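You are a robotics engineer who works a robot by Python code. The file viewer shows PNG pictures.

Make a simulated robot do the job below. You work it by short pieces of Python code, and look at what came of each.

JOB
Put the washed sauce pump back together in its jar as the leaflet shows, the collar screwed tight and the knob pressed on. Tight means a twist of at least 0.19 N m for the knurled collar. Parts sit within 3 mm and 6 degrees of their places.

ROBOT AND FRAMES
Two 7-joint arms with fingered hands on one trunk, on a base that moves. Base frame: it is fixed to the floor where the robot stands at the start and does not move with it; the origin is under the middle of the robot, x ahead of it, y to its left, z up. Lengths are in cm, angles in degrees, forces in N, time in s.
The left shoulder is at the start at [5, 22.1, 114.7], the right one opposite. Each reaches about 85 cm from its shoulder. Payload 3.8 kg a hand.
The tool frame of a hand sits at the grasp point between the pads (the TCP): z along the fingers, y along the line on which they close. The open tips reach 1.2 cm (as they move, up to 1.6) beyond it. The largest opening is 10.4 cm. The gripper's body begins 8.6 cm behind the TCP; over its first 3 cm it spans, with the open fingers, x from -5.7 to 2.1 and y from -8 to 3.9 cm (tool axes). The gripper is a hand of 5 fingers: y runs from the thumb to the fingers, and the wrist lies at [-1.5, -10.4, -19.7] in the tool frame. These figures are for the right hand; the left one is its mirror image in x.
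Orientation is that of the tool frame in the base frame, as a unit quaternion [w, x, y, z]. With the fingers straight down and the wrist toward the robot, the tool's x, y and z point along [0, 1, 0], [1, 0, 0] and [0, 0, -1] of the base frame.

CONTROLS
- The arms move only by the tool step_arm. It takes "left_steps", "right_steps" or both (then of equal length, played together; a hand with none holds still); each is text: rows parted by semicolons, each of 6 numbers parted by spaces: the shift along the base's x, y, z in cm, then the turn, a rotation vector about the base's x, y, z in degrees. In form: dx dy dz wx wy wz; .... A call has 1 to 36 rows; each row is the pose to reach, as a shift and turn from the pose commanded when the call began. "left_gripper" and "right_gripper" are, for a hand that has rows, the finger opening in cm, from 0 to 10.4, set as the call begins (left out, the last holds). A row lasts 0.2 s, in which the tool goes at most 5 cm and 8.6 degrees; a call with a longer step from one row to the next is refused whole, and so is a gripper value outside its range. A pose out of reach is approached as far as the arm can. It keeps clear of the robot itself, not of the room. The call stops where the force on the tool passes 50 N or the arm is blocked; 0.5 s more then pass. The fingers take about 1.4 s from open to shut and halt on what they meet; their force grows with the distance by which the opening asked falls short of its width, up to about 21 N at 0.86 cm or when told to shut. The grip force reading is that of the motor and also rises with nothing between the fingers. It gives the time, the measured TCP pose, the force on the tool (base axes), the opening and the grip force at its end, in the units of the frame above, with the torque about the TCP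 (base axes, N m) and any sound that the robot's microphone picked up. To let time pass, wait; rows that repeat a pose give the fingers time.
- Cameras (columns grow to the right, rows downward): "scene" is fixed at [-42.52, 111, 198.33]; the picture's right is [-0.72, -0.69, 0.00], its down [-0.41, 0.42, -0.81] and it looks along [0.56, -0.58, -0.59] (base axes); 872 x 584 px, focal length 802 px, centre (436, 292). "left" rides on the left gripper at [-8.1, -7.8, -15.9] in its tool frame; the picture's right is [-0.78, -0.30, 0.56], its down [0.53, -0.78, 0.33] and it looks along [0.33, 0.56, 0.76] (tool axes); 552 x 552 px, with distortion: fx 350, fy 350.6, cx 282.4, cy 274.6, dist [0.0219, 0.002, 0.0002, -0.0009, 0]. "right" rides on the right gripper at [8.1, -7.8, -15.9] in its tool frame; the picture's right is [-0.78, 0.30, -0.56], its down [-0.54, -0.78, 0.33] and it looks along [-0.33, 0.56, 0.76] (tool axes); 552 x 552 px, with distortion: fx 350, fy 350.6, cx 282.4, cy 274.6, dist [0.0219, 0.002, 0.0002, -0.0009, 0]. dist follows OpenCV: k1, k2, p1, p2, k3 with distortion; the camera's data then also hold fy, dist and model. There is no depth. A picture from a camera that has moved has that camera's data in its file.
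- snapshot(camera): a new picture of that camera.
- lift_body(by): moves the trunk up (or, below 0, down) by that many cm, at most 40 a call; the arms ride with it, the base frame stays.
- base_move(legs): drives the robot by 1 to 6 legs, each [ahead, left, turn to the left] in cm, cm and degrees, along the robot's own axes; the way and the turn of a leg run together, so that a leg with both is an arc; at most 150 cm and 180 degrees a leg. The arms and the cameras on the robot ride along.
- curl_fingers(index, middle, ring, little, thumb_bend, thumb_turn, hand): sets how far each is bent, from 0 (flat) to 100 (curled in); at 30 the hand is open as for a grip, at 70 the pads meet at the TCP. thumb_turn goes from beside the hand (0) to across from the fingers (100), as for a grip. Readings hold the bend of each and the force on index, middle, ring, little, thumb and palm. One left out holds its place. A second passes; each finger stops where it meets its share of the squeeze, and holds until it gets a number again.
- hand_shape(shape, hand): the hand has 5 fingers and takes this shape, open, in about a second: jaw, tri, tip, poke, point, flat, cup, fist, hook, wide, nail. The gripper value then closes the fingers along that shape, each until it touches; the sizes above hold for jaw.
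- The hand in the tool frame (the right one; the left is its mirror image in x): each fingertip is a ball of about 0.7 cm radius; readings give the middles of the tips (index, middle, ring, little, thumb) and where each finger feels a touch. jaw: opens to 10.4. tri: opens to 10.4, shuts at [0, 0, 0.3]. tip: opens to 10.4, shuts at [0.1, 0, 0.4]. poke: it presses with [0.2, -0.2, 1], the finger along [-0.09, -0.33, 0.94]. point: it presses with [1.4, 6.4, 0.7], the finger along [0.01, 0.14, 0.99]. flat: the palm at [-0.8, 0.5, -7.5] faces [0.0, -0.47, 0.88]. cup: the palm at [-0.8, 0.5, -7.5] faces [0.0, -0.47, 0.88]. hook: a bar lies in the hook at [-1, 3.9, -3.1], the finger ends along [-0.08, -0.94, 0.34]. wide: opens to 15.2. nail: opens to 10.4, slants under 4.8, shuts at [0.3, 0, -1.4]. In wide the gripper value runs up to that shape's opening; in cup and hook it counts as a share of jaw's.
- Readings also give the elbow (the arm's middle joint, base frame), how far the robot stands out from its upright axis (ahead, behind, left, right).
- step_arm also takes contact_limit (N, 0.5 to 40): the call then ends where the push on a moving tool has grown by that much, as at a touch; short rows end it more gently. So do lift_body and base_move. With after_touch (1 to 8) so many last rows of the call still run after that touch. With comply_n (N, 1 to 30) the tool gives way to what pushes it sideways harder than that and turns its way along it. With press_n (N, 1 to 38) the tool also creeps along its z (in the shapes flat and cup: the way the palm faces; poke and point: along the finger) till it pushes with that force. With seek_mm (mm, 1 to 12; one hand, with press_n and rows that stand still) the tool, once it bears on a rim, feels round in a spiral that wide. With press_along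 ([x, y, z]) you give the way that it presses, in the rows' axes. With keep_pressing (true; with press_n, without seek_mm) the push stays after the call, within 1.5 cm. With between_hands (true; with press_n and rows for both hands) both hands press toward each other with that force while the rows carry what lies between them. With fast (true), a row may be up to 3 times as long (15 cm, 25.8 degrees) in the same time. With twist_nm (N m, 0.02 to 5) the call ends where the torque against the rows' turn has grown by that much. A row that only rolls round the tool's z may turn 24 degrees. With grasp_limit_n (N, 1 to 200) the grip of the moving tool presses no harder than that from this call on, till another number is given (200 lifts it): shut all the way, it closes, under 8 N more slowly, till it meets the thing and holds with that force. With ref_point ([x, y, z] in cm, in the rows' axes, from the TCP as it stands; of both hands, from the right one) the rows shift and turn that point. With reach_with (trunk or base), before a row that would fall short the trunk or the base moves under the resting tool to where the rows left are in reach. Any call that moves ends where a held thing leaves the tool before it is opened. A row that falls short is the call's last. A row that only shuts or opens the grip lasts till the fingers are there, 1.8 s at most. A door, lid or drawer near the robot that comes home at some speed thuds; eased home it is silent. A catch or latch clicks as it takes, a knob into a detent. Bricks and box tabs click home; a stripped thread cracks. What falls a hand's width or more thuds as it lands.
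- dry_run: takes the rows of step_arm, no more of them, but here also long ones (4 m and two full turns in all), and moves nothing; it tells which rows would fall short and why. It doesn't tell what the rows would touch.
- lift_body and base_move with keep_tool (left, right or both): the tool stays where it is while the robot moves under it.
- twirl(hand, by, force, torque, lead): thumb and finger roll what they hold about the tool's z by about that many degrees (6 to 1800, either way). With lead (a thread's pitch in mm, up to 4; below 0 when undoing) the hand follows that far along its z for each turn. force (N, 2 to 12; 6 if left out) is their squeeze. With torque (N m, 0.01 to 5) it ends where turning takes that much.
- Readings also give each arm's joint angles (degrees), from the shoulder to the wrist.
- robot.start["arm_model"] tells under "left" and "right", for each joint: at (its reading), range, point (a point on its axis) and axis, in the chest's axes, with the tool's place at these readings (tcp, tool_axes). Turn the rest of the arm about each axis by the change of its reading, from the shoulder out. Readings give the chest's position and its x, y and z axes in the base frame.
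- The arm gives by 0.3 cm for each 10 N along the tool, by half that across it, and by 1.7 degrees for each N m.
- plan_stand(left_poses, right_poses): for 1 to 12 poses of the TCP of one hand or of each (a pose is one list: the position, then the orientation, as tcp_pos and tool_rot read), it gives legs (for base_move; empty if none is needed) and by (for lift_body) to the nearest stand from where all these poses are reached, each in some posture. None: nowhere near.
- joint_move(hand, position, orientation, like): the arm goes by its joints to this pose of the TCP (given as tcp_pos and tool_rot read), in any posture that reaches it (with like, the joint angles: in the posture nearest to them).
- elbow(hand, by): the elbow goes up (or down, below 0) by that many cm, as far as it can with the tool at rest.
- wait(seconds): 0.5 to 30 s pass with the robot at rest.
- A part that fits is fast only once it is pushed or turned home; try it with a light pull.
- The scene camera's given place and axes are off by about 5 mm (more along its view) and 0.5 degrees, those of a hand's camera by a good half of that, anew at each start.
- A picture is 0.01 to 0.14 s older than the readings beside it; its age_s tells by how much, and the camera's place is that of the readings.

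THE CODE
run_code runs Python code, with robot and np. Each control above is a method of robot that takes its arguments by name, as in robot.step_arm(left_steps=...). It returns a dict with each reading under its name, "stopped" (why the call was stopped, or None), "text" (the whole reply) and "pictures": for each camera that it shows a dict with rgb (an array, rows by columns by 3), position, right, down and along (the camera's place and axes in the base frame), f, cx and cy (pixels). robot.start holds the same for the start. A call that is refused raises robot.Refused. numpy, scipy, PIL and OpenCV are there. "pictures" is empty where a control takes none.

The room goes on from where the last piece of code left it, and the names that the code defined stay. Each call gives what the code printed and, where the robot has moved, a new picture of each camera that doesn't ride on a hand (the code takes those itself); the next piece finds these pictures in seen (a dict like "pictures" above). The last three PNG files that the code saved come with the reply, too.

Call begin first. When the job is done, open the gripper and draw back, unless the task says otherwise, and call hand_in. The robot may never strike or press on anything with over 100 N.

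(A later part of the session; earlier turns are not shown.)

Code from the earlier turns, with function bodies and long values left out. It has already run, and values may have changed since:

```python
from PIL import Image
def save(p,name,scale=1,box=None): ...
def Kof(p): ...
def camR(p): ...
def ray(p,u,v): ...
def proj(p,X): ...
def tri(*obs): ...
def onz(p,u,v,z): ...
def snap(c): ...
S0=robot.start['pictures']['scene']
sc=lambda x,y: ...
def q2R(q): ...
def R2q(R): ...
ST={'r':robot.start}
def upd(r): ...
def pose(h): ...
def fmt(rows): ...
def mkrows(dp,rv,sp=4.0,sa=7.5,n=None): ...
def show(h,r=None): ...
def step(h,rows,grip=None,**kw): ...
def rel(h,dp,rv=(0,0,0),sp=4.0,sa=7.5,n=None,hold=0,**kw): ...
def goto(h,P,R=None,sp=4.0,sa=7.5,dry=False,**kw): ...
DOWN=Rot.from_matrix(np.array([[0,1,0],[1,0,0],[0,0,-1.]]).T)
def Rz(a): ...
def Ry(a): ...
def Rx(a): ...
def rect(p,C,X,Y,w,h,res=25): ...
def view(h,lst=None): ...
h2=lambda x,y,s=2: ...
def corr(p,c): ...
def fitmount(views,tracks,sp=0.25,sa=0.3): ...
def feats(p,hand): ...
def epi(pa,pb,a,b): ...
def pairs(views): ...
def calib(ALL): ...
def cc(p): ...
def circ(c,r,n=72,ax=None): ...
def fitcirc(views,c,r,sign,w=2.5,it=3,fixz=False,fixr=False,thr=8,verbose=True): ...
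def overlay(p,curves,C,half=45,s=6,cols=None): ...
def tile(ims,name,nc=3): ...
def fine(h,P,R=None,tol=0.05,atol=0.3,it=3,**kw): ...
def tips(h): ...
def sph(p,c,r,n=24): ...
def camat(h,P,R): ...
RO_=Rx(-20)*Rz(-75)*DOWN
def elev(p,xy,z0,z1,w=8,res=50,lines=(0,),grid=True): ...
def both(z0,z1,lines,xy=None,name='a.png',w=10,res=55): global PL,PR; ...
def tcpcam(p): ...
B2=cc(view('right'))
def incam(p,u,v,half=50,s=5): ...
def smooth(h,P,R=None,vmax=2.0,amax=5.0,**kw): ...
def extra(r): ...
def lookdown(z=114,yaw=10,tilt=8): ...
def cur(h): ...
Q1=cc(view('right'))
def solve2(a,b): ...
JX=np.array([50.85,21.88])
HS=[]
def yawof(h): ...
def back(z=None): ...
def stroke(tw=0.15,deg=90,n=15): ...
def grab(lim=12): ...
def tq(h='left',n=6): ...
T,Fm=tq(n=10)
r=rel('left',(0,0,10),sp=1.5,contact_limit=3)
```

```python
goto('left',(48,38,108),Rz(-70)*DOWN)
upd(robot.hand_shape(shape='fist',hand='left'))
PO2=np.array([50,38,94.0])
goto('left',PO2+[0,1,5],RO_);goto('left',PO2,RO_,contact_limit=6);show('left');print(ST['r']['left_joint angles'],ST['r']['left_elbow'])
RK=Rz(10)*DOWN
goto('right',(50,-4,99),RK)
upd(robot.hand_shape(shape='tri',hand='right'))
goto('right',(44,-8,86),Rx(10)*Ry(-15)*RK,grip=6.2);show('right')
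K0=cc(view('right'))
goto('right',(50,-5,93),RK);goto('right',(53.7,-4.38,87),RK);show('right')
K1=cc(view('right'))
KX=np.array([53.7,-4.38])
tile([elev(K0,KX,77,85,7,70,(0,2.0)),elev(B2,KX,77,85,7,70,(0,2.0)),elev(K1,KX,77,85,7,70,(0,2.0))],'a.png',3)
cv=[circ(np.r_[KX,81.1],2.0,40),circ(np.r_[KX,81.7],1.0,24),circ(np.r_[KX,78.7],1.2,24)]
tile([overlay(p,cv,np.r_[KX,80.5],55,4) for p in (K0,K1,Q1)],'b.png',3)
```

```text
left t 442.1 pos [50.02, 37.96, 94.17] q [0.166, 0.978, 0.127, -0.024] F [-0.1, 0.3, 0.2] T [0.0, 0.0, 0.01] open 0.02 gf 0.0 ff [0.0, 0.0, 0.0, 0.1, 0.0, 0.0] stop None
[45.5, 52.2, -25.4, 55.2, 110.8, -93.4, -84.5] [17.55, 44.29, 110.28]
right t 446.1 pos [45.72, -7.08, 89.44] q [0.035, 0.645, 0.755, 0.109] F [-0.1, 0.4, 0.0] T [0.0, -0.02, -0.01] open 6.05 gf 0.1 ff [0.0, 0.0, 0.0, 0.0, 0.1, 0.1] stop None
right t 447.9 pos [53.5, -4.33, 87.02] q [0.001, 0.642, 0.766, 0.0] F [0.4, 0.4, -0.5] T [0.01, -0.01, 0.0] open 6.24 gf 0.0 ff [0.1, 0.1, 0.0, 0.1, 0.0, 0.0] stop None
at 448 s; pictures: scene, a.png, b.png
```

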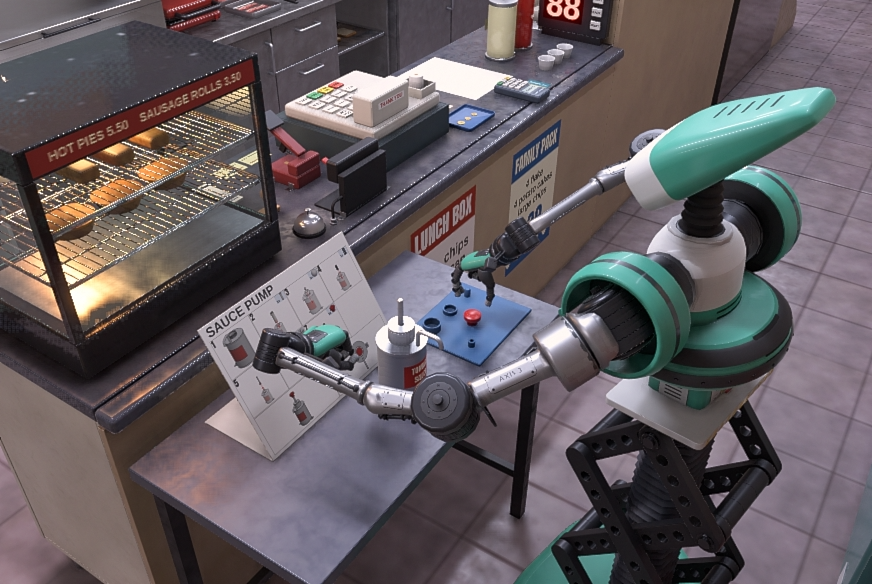

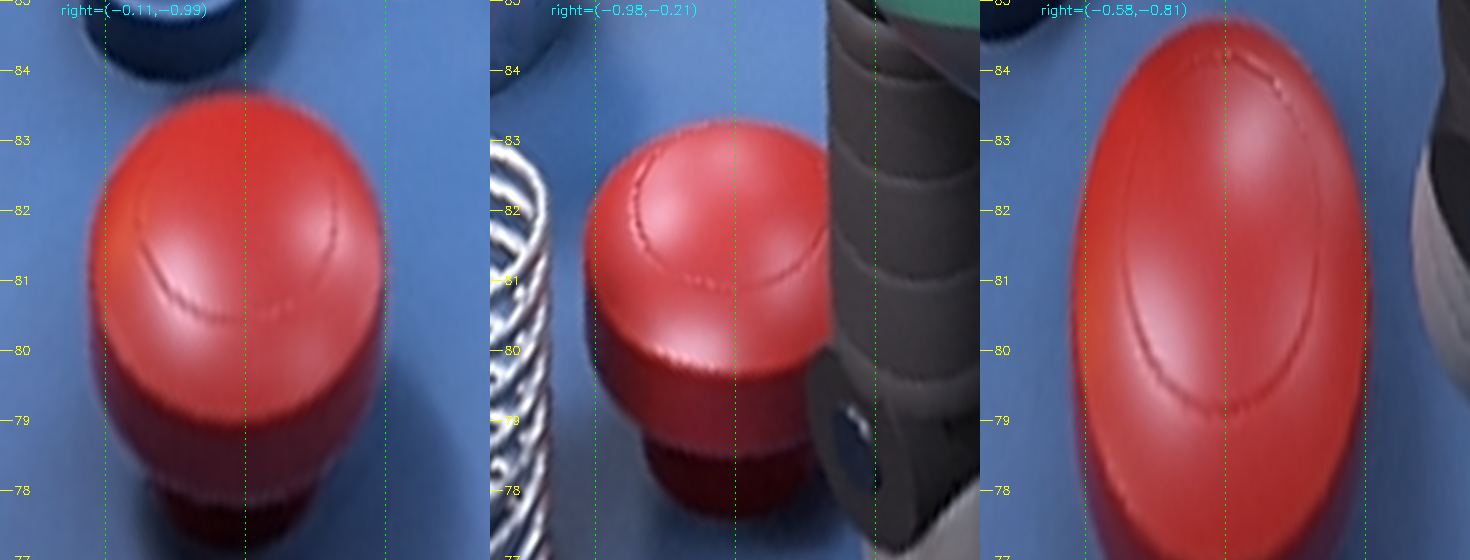

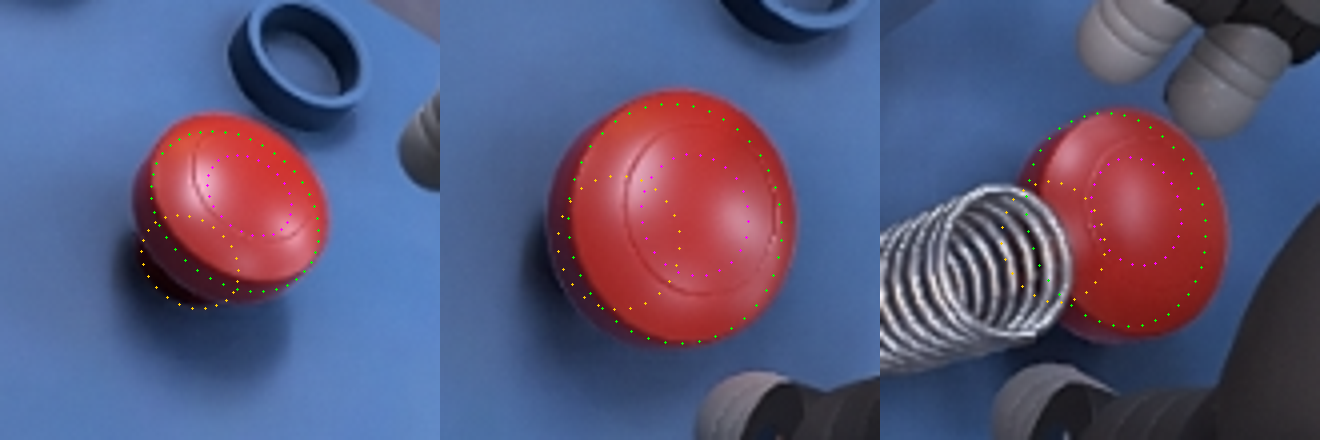

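```python
rel('right',np.array([53.7,-4.32,81.2])-cur('right'),sp=1.2,contact_limit=3,hold=1);show('right');print(cur('right'))
K2=cc(view('right'))
T=tips('right');c=pose('right')[0]
Image.fromarray(overlay(K2,[circ(np.r_[c[:2],81.35],2.12,40),circ(np.r_[c[:2],80.3],2.12,40)]+[sph(K2,T[i],.7) for i in (0,1,4)],c,100,4)).save('a.png')
```

```text
right t 450.6 pos [53.94, -4.44, 81.0] q [0.001, 0.643, 0.766, 0.001] F [-0.3, 0.2, 0.0] T [0.02, -0.01, -0.01] open 6.24 gf 0.0 ff [0.0, 0.1, 0.0, 0.0, 0.0, 0.0] stop None
[53.92 -4.3  81.09]
at 451 s; pictures: scene, a.png
```

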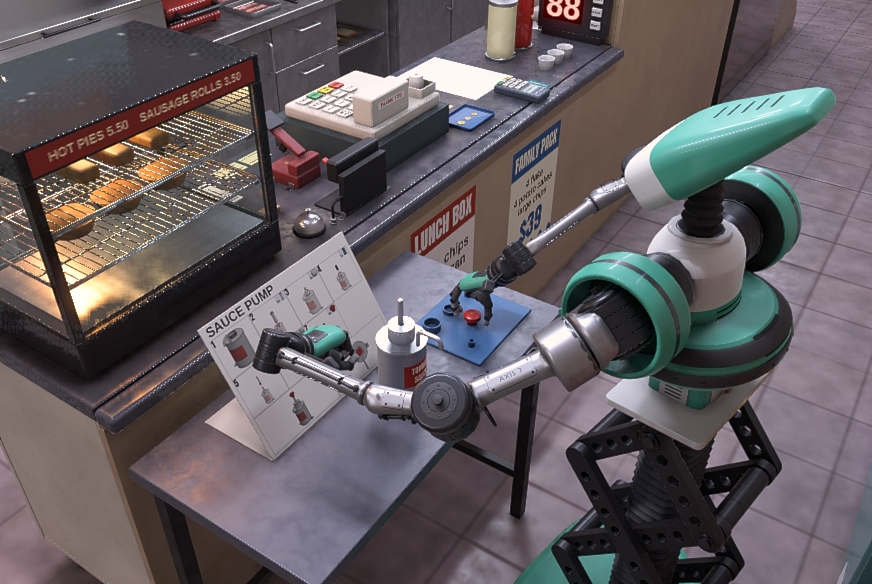

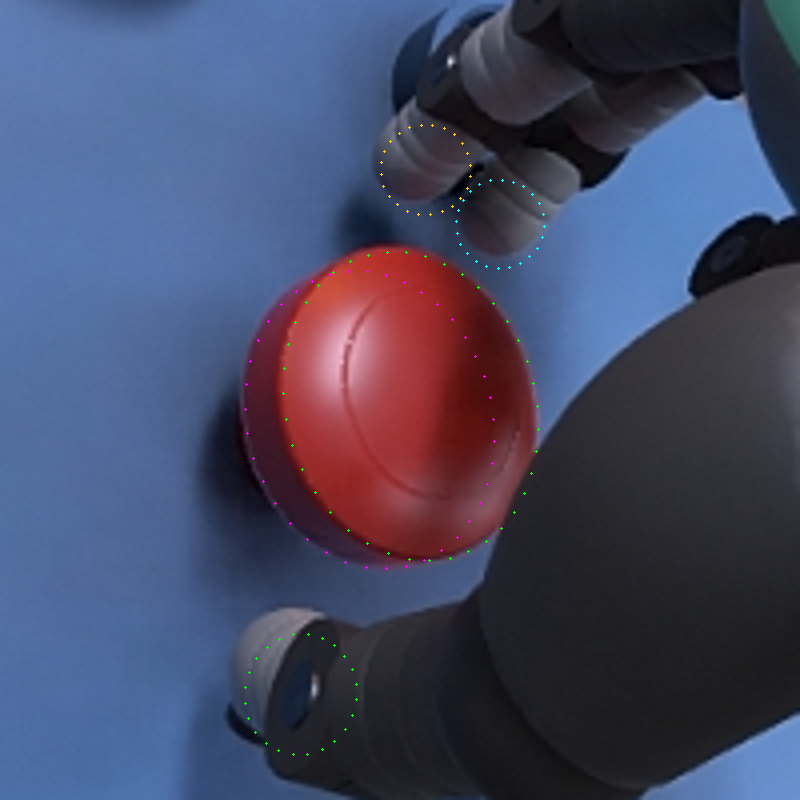

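```python
rel('right',(-0.15,0,0.1))
r=rel('right',(0,0,0),hold=5,grip=0,grasp_limit_n=6);show('right')
r=rel('right',(0,0,0),hold=3,grip=0,grasp_limit_n=12);show('right');print(r['right_fingertips']);extra(r)
K3=cc(view('right'))
r=rel('right',(0,0,2.5),sp=0.5,hold=3,contact_limit=5);show('right');extra(r)
K4=cc(view('right'))
tile([incam(p,275,340,80,3) for p in (K2,K3,K4)],'a.png',3)
```

```text
right t 453.4 pos [53.65, -4.36, 81.23] q [0.001, 0.643, 0.766, 0.001] F [0.6, 0.2, -1.1] T [-0.03, -0.02, 0.02] open 3.37 gf 5.4 ff [3.6, 3.2, 0.0, 0.0, 6.8, 0.1] stop None
right t 454.3 pos [53.65, -4.36, 81.23] q [0.001, 0.643, 0.766, 0.001] F [0.6, -0.3, 0.1] T [0.03, 0.06, -0.01] open 3.3 gf 11.7 ff [6.5, 4.7, 0.1, 0.0, 12.3, 0.0] stop None
[[0.94, 2.29, 0.37], [-0.83, 2.24, 0.4], [-2.54, -0.5, -6.49], [-3.71, -0.54, -6.99], [0.11, -2.7, 0.31]]
   > left_mean force: [0.28, -0.26, 0.45]
   > right_mean force: [-0.04, -0.1, -0.17]
   > right_touch: [[0.7, 1.82, 0.41], [-0.82, 1.69, 0.45], -, -, [0.12, -2.17, 0.29]]
   > right joints allow a turn about the tool's z of: [110.0, -30.0]
right t 456.1 pos [53.74, -4.48, 83.67] q [0.001, 0.643, 0.766, 0.001] F [0.1, -0.8, 0.7] T [-0.01, -0.02, 0.0] open 3.3 gf 11.7 ff [6.6, 4.7, 0.0, 0.0, 12.3, 0.0] stop None
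   > left_mean force: [-0.02, 0.13, 0.18]
   > right_mean force: [-0.29, 0.39, 0.06]
   > right_touch: [[0.78, 1.82, 0.45], [-0.78, 1.71, 0.4], -, -, [0.11, -2.22, 0.29]]
   > right joints allow a turn about the tool's z of: [110.0, -30.0]
at 456 s; pictures: scene, a.png
```

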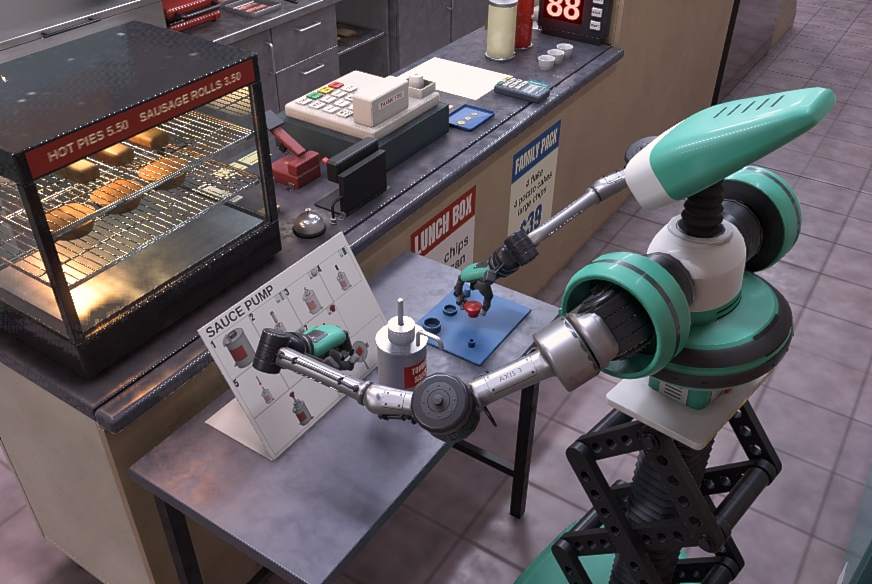

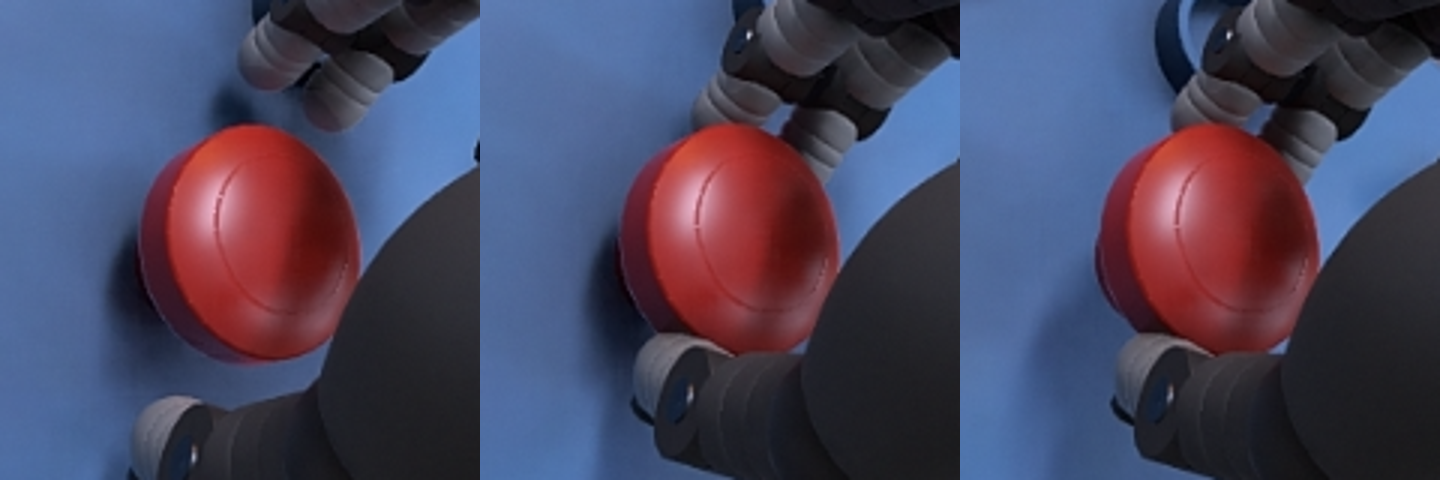

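```python
smooth('right',(53,-2,107.5),Rz(20)*DOWN,vmax=3.5);show('right')
RJ=Rz(40)*DOWN
smooth('right',(50.88,21.9,107.5),RJ,vmax=3);show('right')
rel('right',(0,0,-2.7),sp=0.7,contact_limit=2.5);show('right');print(ST['r']['right_joint angles'])
both(94,109,(0,0.6,2.12),w=9,res=62)
```

```text
right t 458.7 pos [53.01, -1.89, 107.4] q [-0.001, 0.574, 0.819, -0.002] F [-0.2, 0.1, -0.3] T [0.01, -0.02, 0.0] open 3.3 gf 12.2 ff [6.8, 4.9, 0.1, 0.0, 12.1, 0.0] stop None
right t 461.6 pos [50.93, 21.88, 107.58] q [0.001, 0.42, 0.907, -0.001] F [0.8, 0.1, -0.4] T [0.02, -0.01, -0.03] open 3.24 gf 12.2 ff [7.3, 6.7, 0.1, 0.1, 11.8, 0.0] stop None
right t 463.2 pos [50.93, 21.88, 104.81] q [0.001, 0.421, 0.907, -0.001] F [-0.7, -0.5, -0.1] T [-0.04, 0.0, 0.01] open 3.26 gf 12.4 ff [7.2, 7.2, 0.1, 0.1, 12.2, 0.0] stop None
[98.3, -5.1, -92.6, 68.4, -107.4, 58.7, -140.3]
at 463 s; pictures: scene, a.png
```

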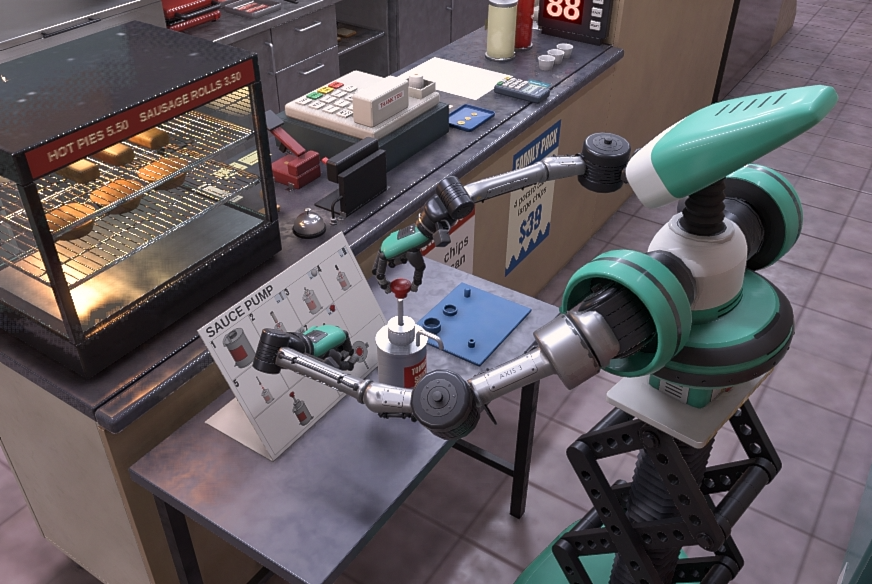

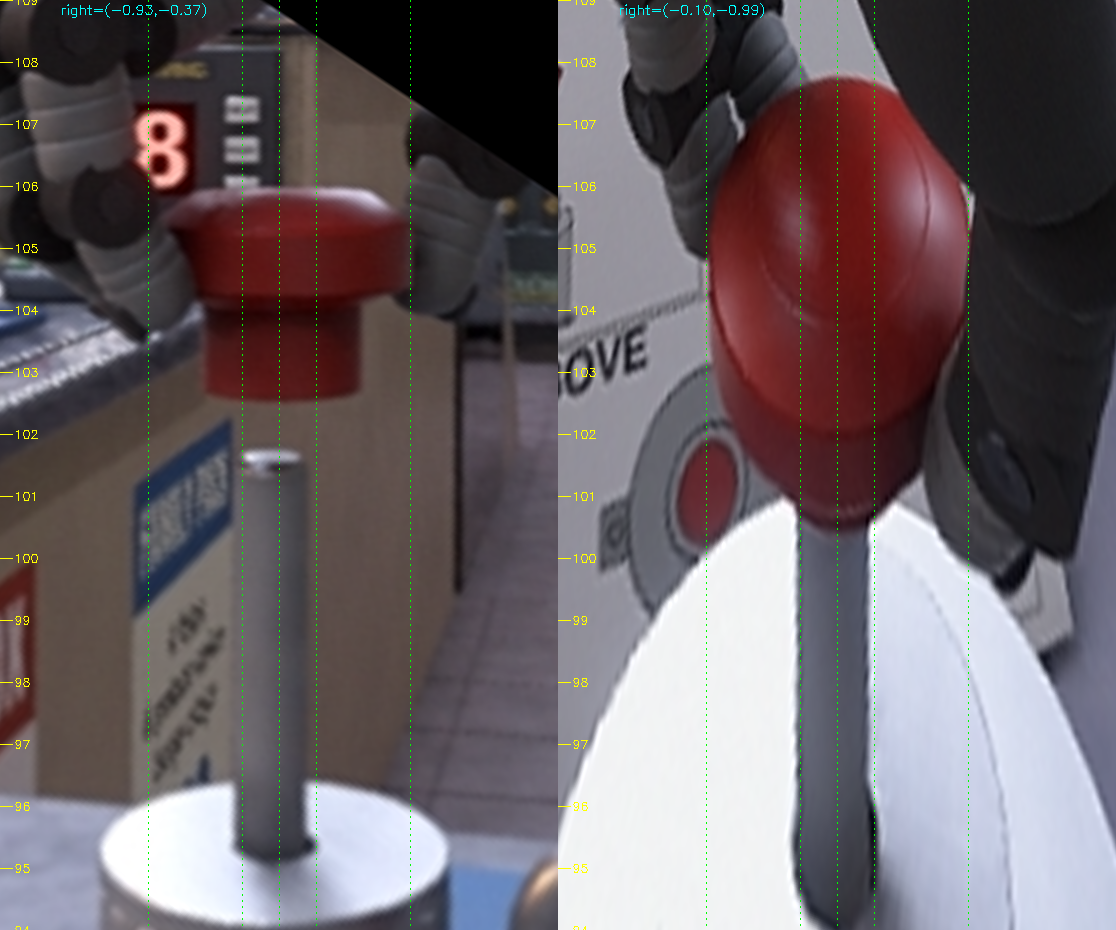

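```python
off=solve2(0.177,0.09);print(off)
rel('right',np.r_[-off,-0.6],n=2,hold=1);show('right')
both(94,109,(0,0.6,2.12),w=9,res=62)
```

```text
[-0.16 -0.07]
right t 464.0 pos [50.98, 21.93, 104.35] q [0.002, 0.421, 0.907, -0.001] F [0.6, -0.8, -0.1] T [0.05, 0.02, -0.01] open 3.26 gf 12.1 ff [7.1, 7.2, 0.0, 0.1, 12.2, 0.0] stop None
at 464 s; pictures: scene, a.png
```

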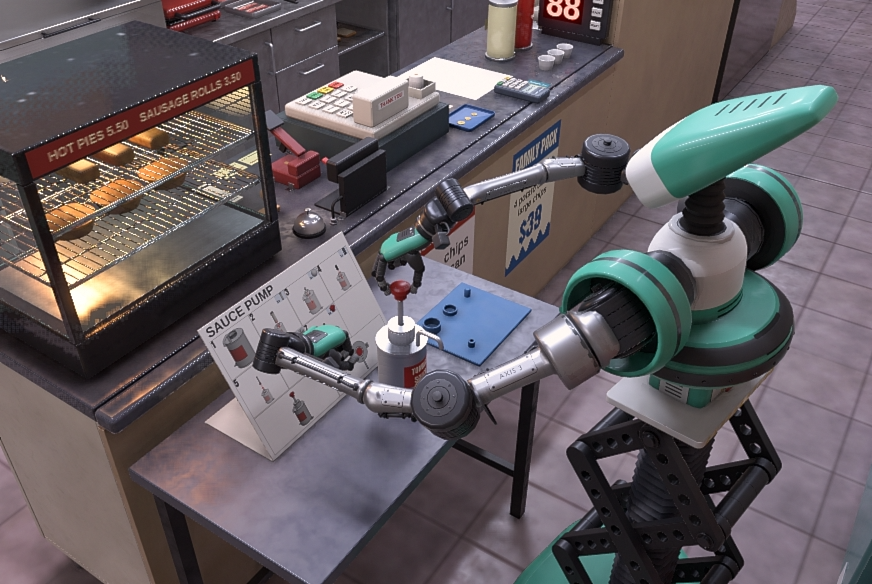

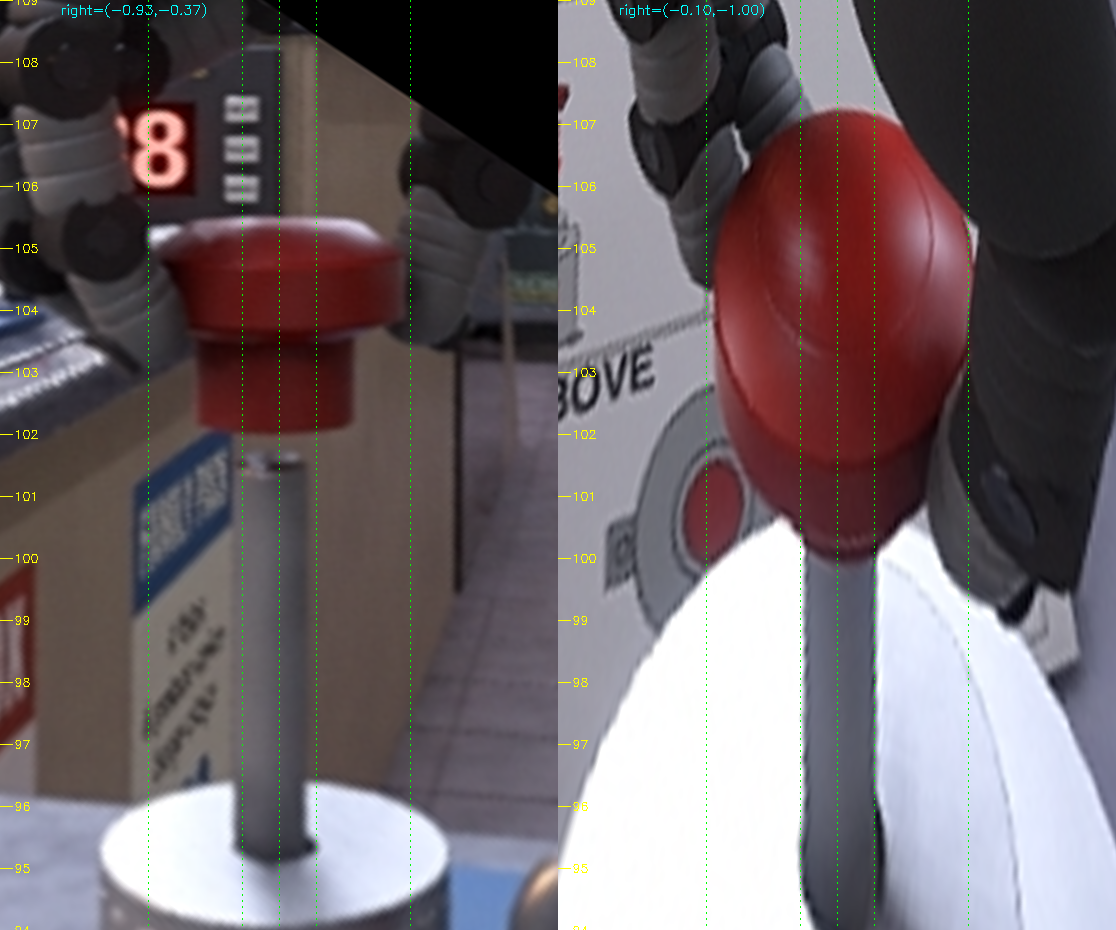

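```python
rel('right',np.r_[-solve2(0.055,0.055),-0.2])
def snd(r): return [l for l in r['text'].split('\n') if any(k in l.lower() for k in ('sound','heard','click','snap'))]
for i in range(11):
    r=rel('right',(0,0,-0.2),n=1,hold=3);f=r['right_mean force'];print(r['right_tcp_pos'],f,r['right_wrist_torque'],snd(r))
    if np.linalg.norm(f)>4: break
both(94,109,(0,0.6,2.12),w=9,res=62)
```

```text
[51.14, 22.07, 103.9] [0.26, 0.13, -0.26] [0.01, 0.01, 0.01] []
[50.97, 22.1, 103.78] [-0.15, 0.14, -0.29] [-0.01, 0.0, 0.0] []
[51.13, 21.98, 103.64] [0.13, 0.21, -0.71] [0.02, 0.02, -0.03] []
[51.15, 21.98, 103.24] [-0.11, -0.28, -0.28] [0.01, 0.0, -0.02] []
[51.16, 22.08, 103.04] [0.17, -0.16, -0.2] [-0.01, 0.04, 0.0] []
[51.03, 21.98, 103.01] [0.1, -0.04, -0.44] [0.0, 0.06, 0.0] []
[51.07, 21.95, 102.87] [-0.16, 0.01, -0.34] [0.0, -0.03, 0.01] []
[51.02, 22.05, 102.62] [0.09, 0.17, -0.23] [-0.01, 0.0, 0.0] []
[51.08, 22.11, 102.36] [-0.14, -0.02, 0.32] [0.0, 0.02, 0.01] []
[51.05, 22.05, 102.39] [0.16, -0.23, 3.86] [-0.04, -0.01, -0.02] ['heard: snap']
[51.1, 22.02, 102.38] [-0.56, -0.16, 6.0] [0.0, 0.04, 0.01] []
at 475 s; pictures: scene, a.png
```

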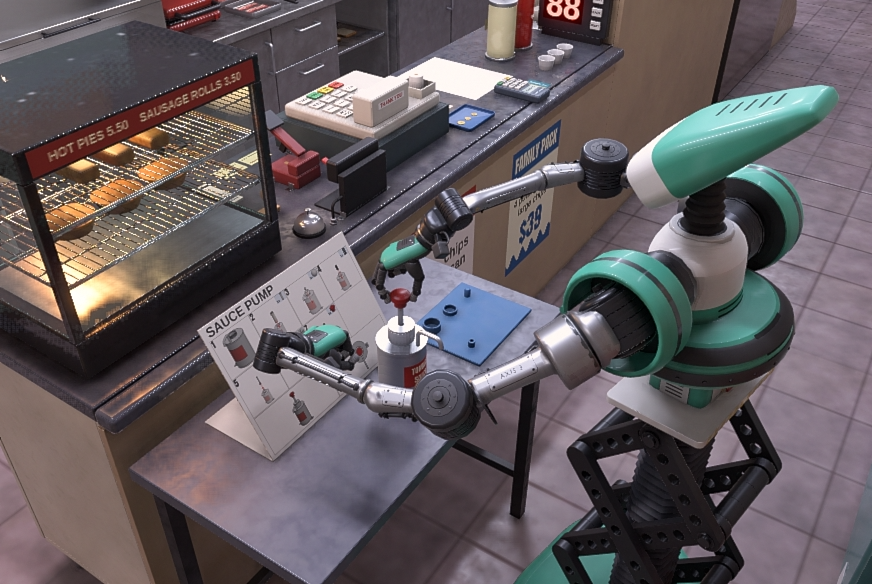

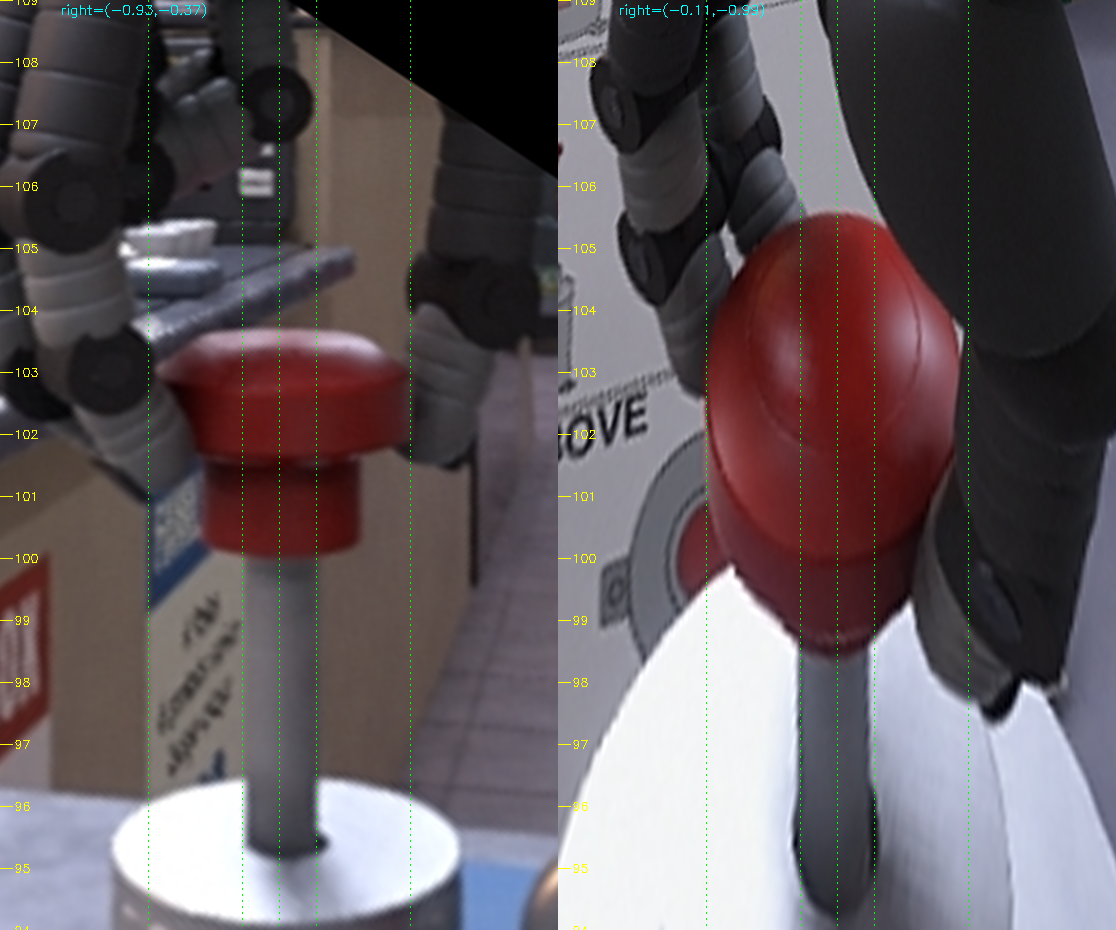

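```python
A=[PL]
for i in range(3):
    r=rel('right',(0,0,-0.15),n=1,hold=3);f=r['right_mean force'];print(r['right_tcp_pos'],f,r['right_opening'],snd(r))
    if f[2]>9.5: break
A.append(cc(view('left')))
for i in range(10):
    r=rel('right',(0,0,0.13),n=1,hold=4);f=r['right_mean force'];print(r['right_tcp_pos'],f,snd(r))
    if f[2]<0.2: break
r=rel('right',(0,0,0.12),n=1,hold=2)
r=upd(robot.wait(seconds=6));print('pull',r['right_tcp_pos'],r['right_mean force'],snd(r))
A.append(cc(view('left')))
tile([elev(p,JX,94,106,8,60,(0,0.6,2.12)) for p in A],'a.png',3)
```

```text
[51.09, 22.03, 102.35] [-0.4, 0.28, 8.69] 3.26 []
[51.0, 22.0, 102.27] [-0.12, -0.82, 10.68] 3.33 []
[50.97, 21.95, 102.27] [0.2, -0.16, 9.11] []
[50.97, 21.97, 102.36] [-0.42, -0.17, 7.72] []
[50.95, 22.0, 102.37] [0.06, -0.65, 5.78] []
[51.0, 21.97, 102.39] [-0.49, -0.24, 4.06] []
[50.99, 21.98, 102.41] [-0.72, -0.1, 1.06] []
[51.2, 22.09, 102.32] [-0.25, -0.04, -0.01] []
pull [51.05, 21.93, 102.55] [-0.32, -0.28, -0.46] []
at 490 s; pictures: scene, a.png
```

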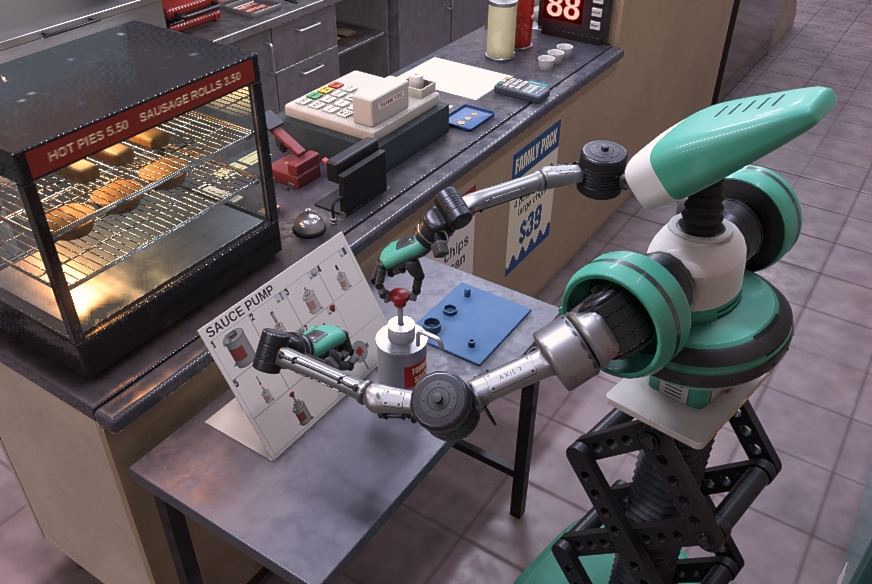

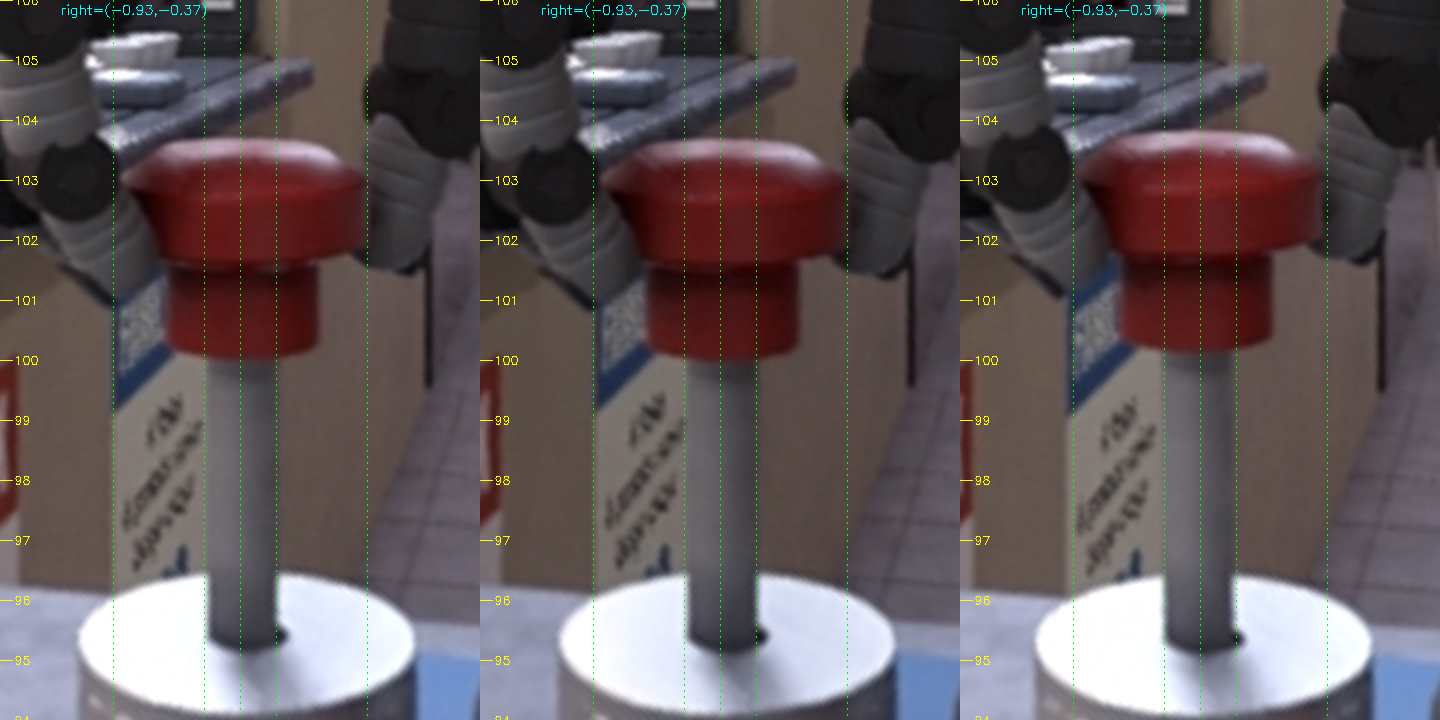

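```python
def wz(n=10):
    v=[]
    for i in range(n):
        r=upd(robot.wait(seconds=1.5));v.append(r['right_mean force'][2])
    return np.mean(v),np.std(v)/np.sqrt(n),np.round(v,2)
rel('right',(0,0,0.08),hold=1)
print('hanging',*wz(),snd(ST['r']))
A.append(cc(view('left')))
for i in range(6):
    r=rel('right',(0,0,-0.1),n=1,hold=4);f=r['right_mean force'];print(r['right_tcp_pos'],f,snd(r))
    if f[2]>0.8: break
r=rel('right',(0,0,0),hold=5,grip=6.0);show('right');print(snd(r))
print('empty',*wz())
```

```text
hanging -0.638 0.026713292571302397 [-0.5  -0.6  -0.52 -0.77 -0.57 -0.71 -0.69 -0.71 -0.68 -0.63] []
[51.04, 21.91, 102.53] [0.19, -0.36, -0.48] []
[51.11, 22.01, 102.47] [-0.17, 0.0, -0.56] []
[51.07, 21.96, 102.43] [-0.06, 0.03, 0.23] []
[51.06, 21.93, 102.3] [-0.13, -0.36, 2.75] []
right t 511.9 pos [50.96, 21.99, 102.29] q [0.001, 0.421, 0.907, -0.001] F [-0.7, -0.4, -0.2] T [-0.04, -0.03, -0.04] open 5.95 gf 0.1 ff [0.0, 0.1, 0.0, 0.1, 0.0, 0.0] stop None
[]
empty 0.061 0.03620635303368733 [ 0.01  0.    0.1   0.22  0.03 -0.12  0.22 -0.04 -0.02  0.21]
at 527 s; pictures: scene
```

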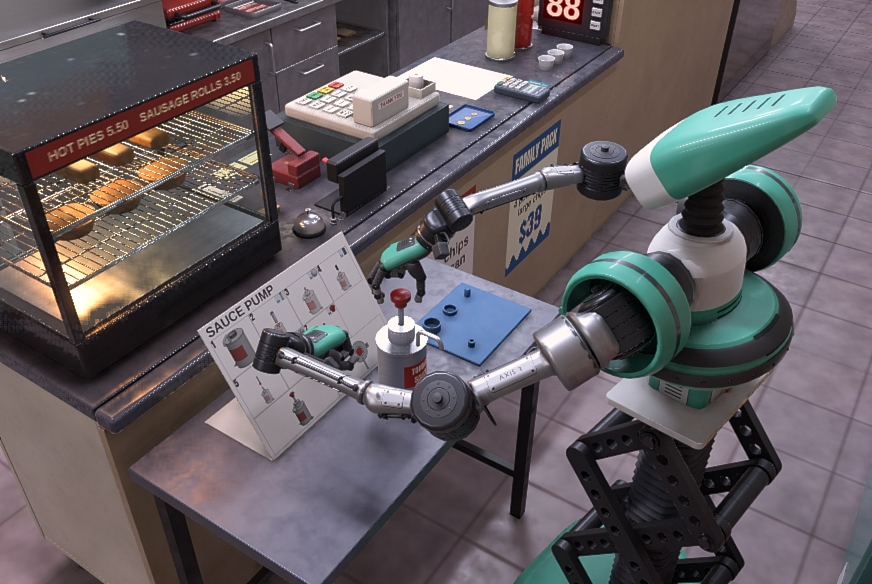

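```python
r=rel('right',(0,0,8),sp=1.5,contact_limit=3);show('right');print(snd(r))
goto('right',(44,8,112),Rz(25)*DOWN)
E1=cc(view('left'));E2=cc(view('right'))
tile([elev(E1,JX,88,106,12,50,(0,2.75)),elev(E2,JX,88,106,12,50,(0,2.75))],'a.png',2)
goto('right',(42,-15,112),DOWN,grip=10.4)
goto('left',(44,42,110),Rz(-50)*DOWN);goto('left',(38,44,114),Rz(-20)*DOWN)
upd(robot.hand_shape(shape='jaw',hand='left'));upd(robot.hand_shape(shape='jaw',hand='right'))
r=upd(robot.wait(seconds=2));show('left');show('right');print(snd(r))
Z=snap('scene')
Image.fromarray(np.hstack([np.array(Image.fromarray(p['rgb']).crop((180,200,560,480)).resize((836,616),Image.LANCZOS)) for p in (S0,Z)])).save('b.png')
```

```text
right t 530.5 pos [51.1, 22.02, 110.14] q [0.001, 0.421, 0.907, -0.001] F [-0.6, 0.3, 1.0] T [0.0, -0.01, 0.01] open 5.95 gf 0.0 ff [0.0, 0.0, 0.0, 0.0, 0.1, 0.1] stop None
[]
left t 541.2 pos [37.94, 43.94, 113.91] q [0.004, 0.82, 0.573, -0.003] F [0.0, -0.3, 0.0] T [-0.01, -0.02, -0.02] open 9.89 gf 0.1 ff [0.0, 0.0, 0.0, 0.1, 0.0, 0.0] stop None
right t 541.2 pos [41.95, -14.79, 112.0] q [0.0, 0.709, 0.706, -0.001] F [0.3, 0.2, 0.3] T [0.0, -0.01, -0.01] open 10.33 gf 0.1 ff [0.0, 0.1, 0.1, 0.0, 0.0, 0.0] stop None
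[]
at 541 s; pictures: scene, a.png, b.png
```

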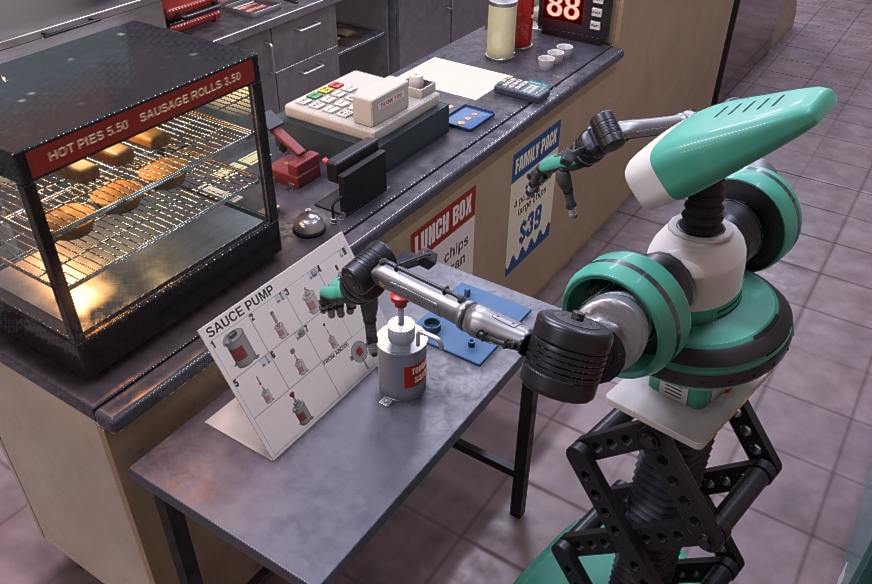

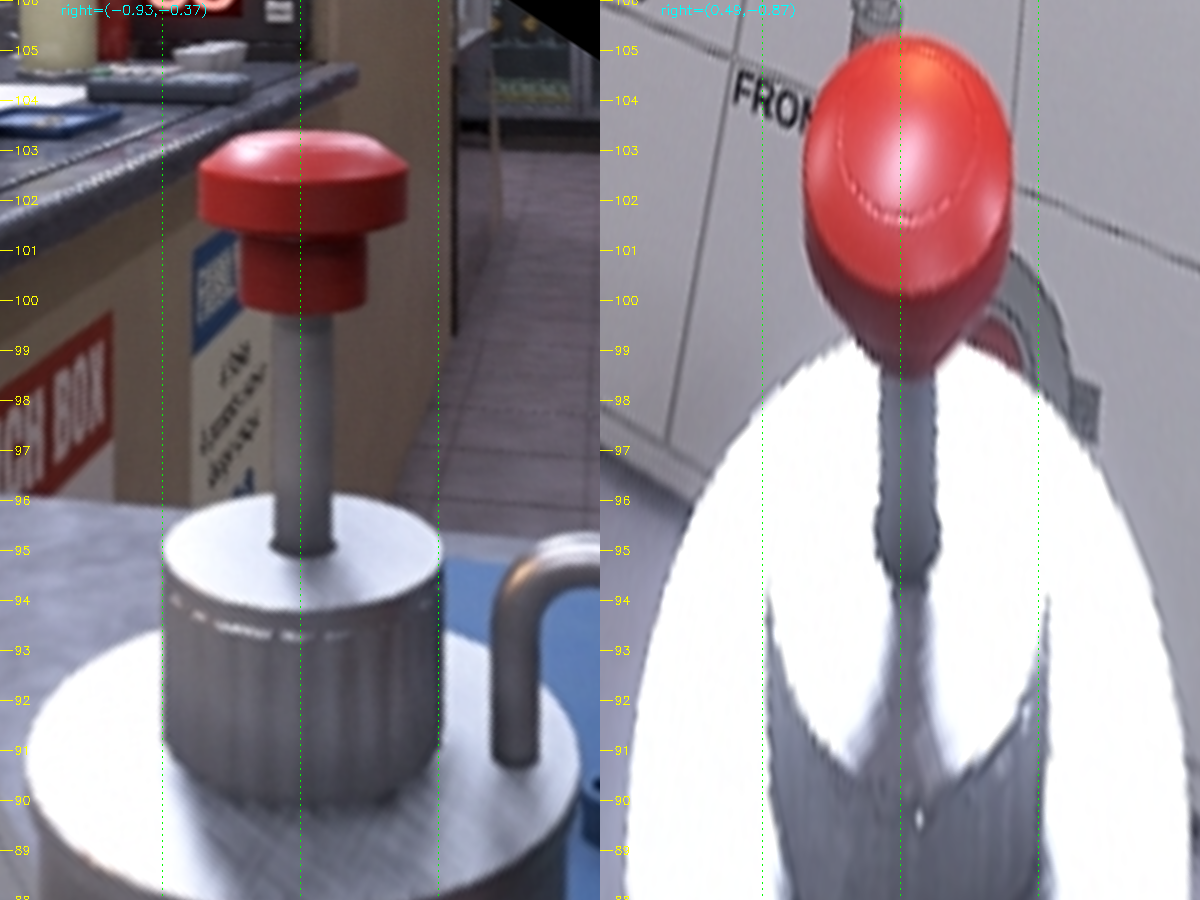

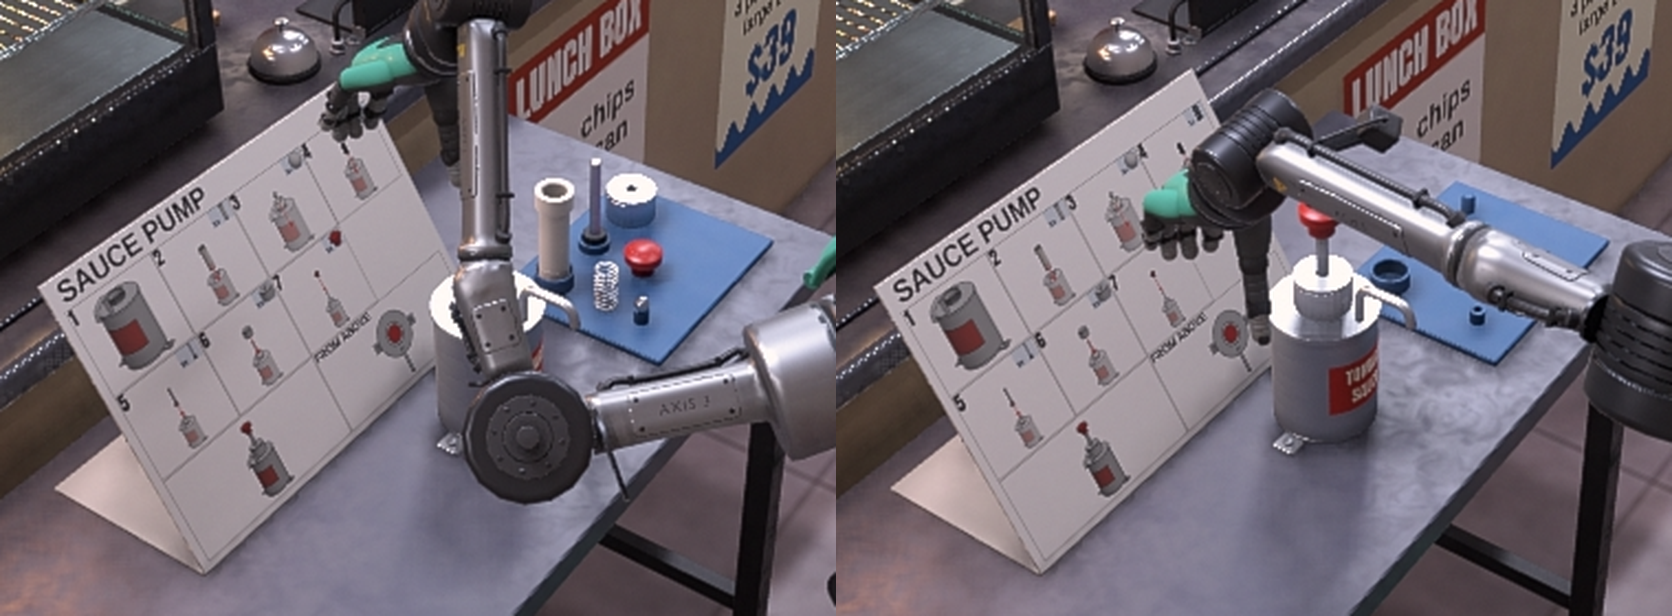

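Request:
hand_in()

```text
Handed in.
```

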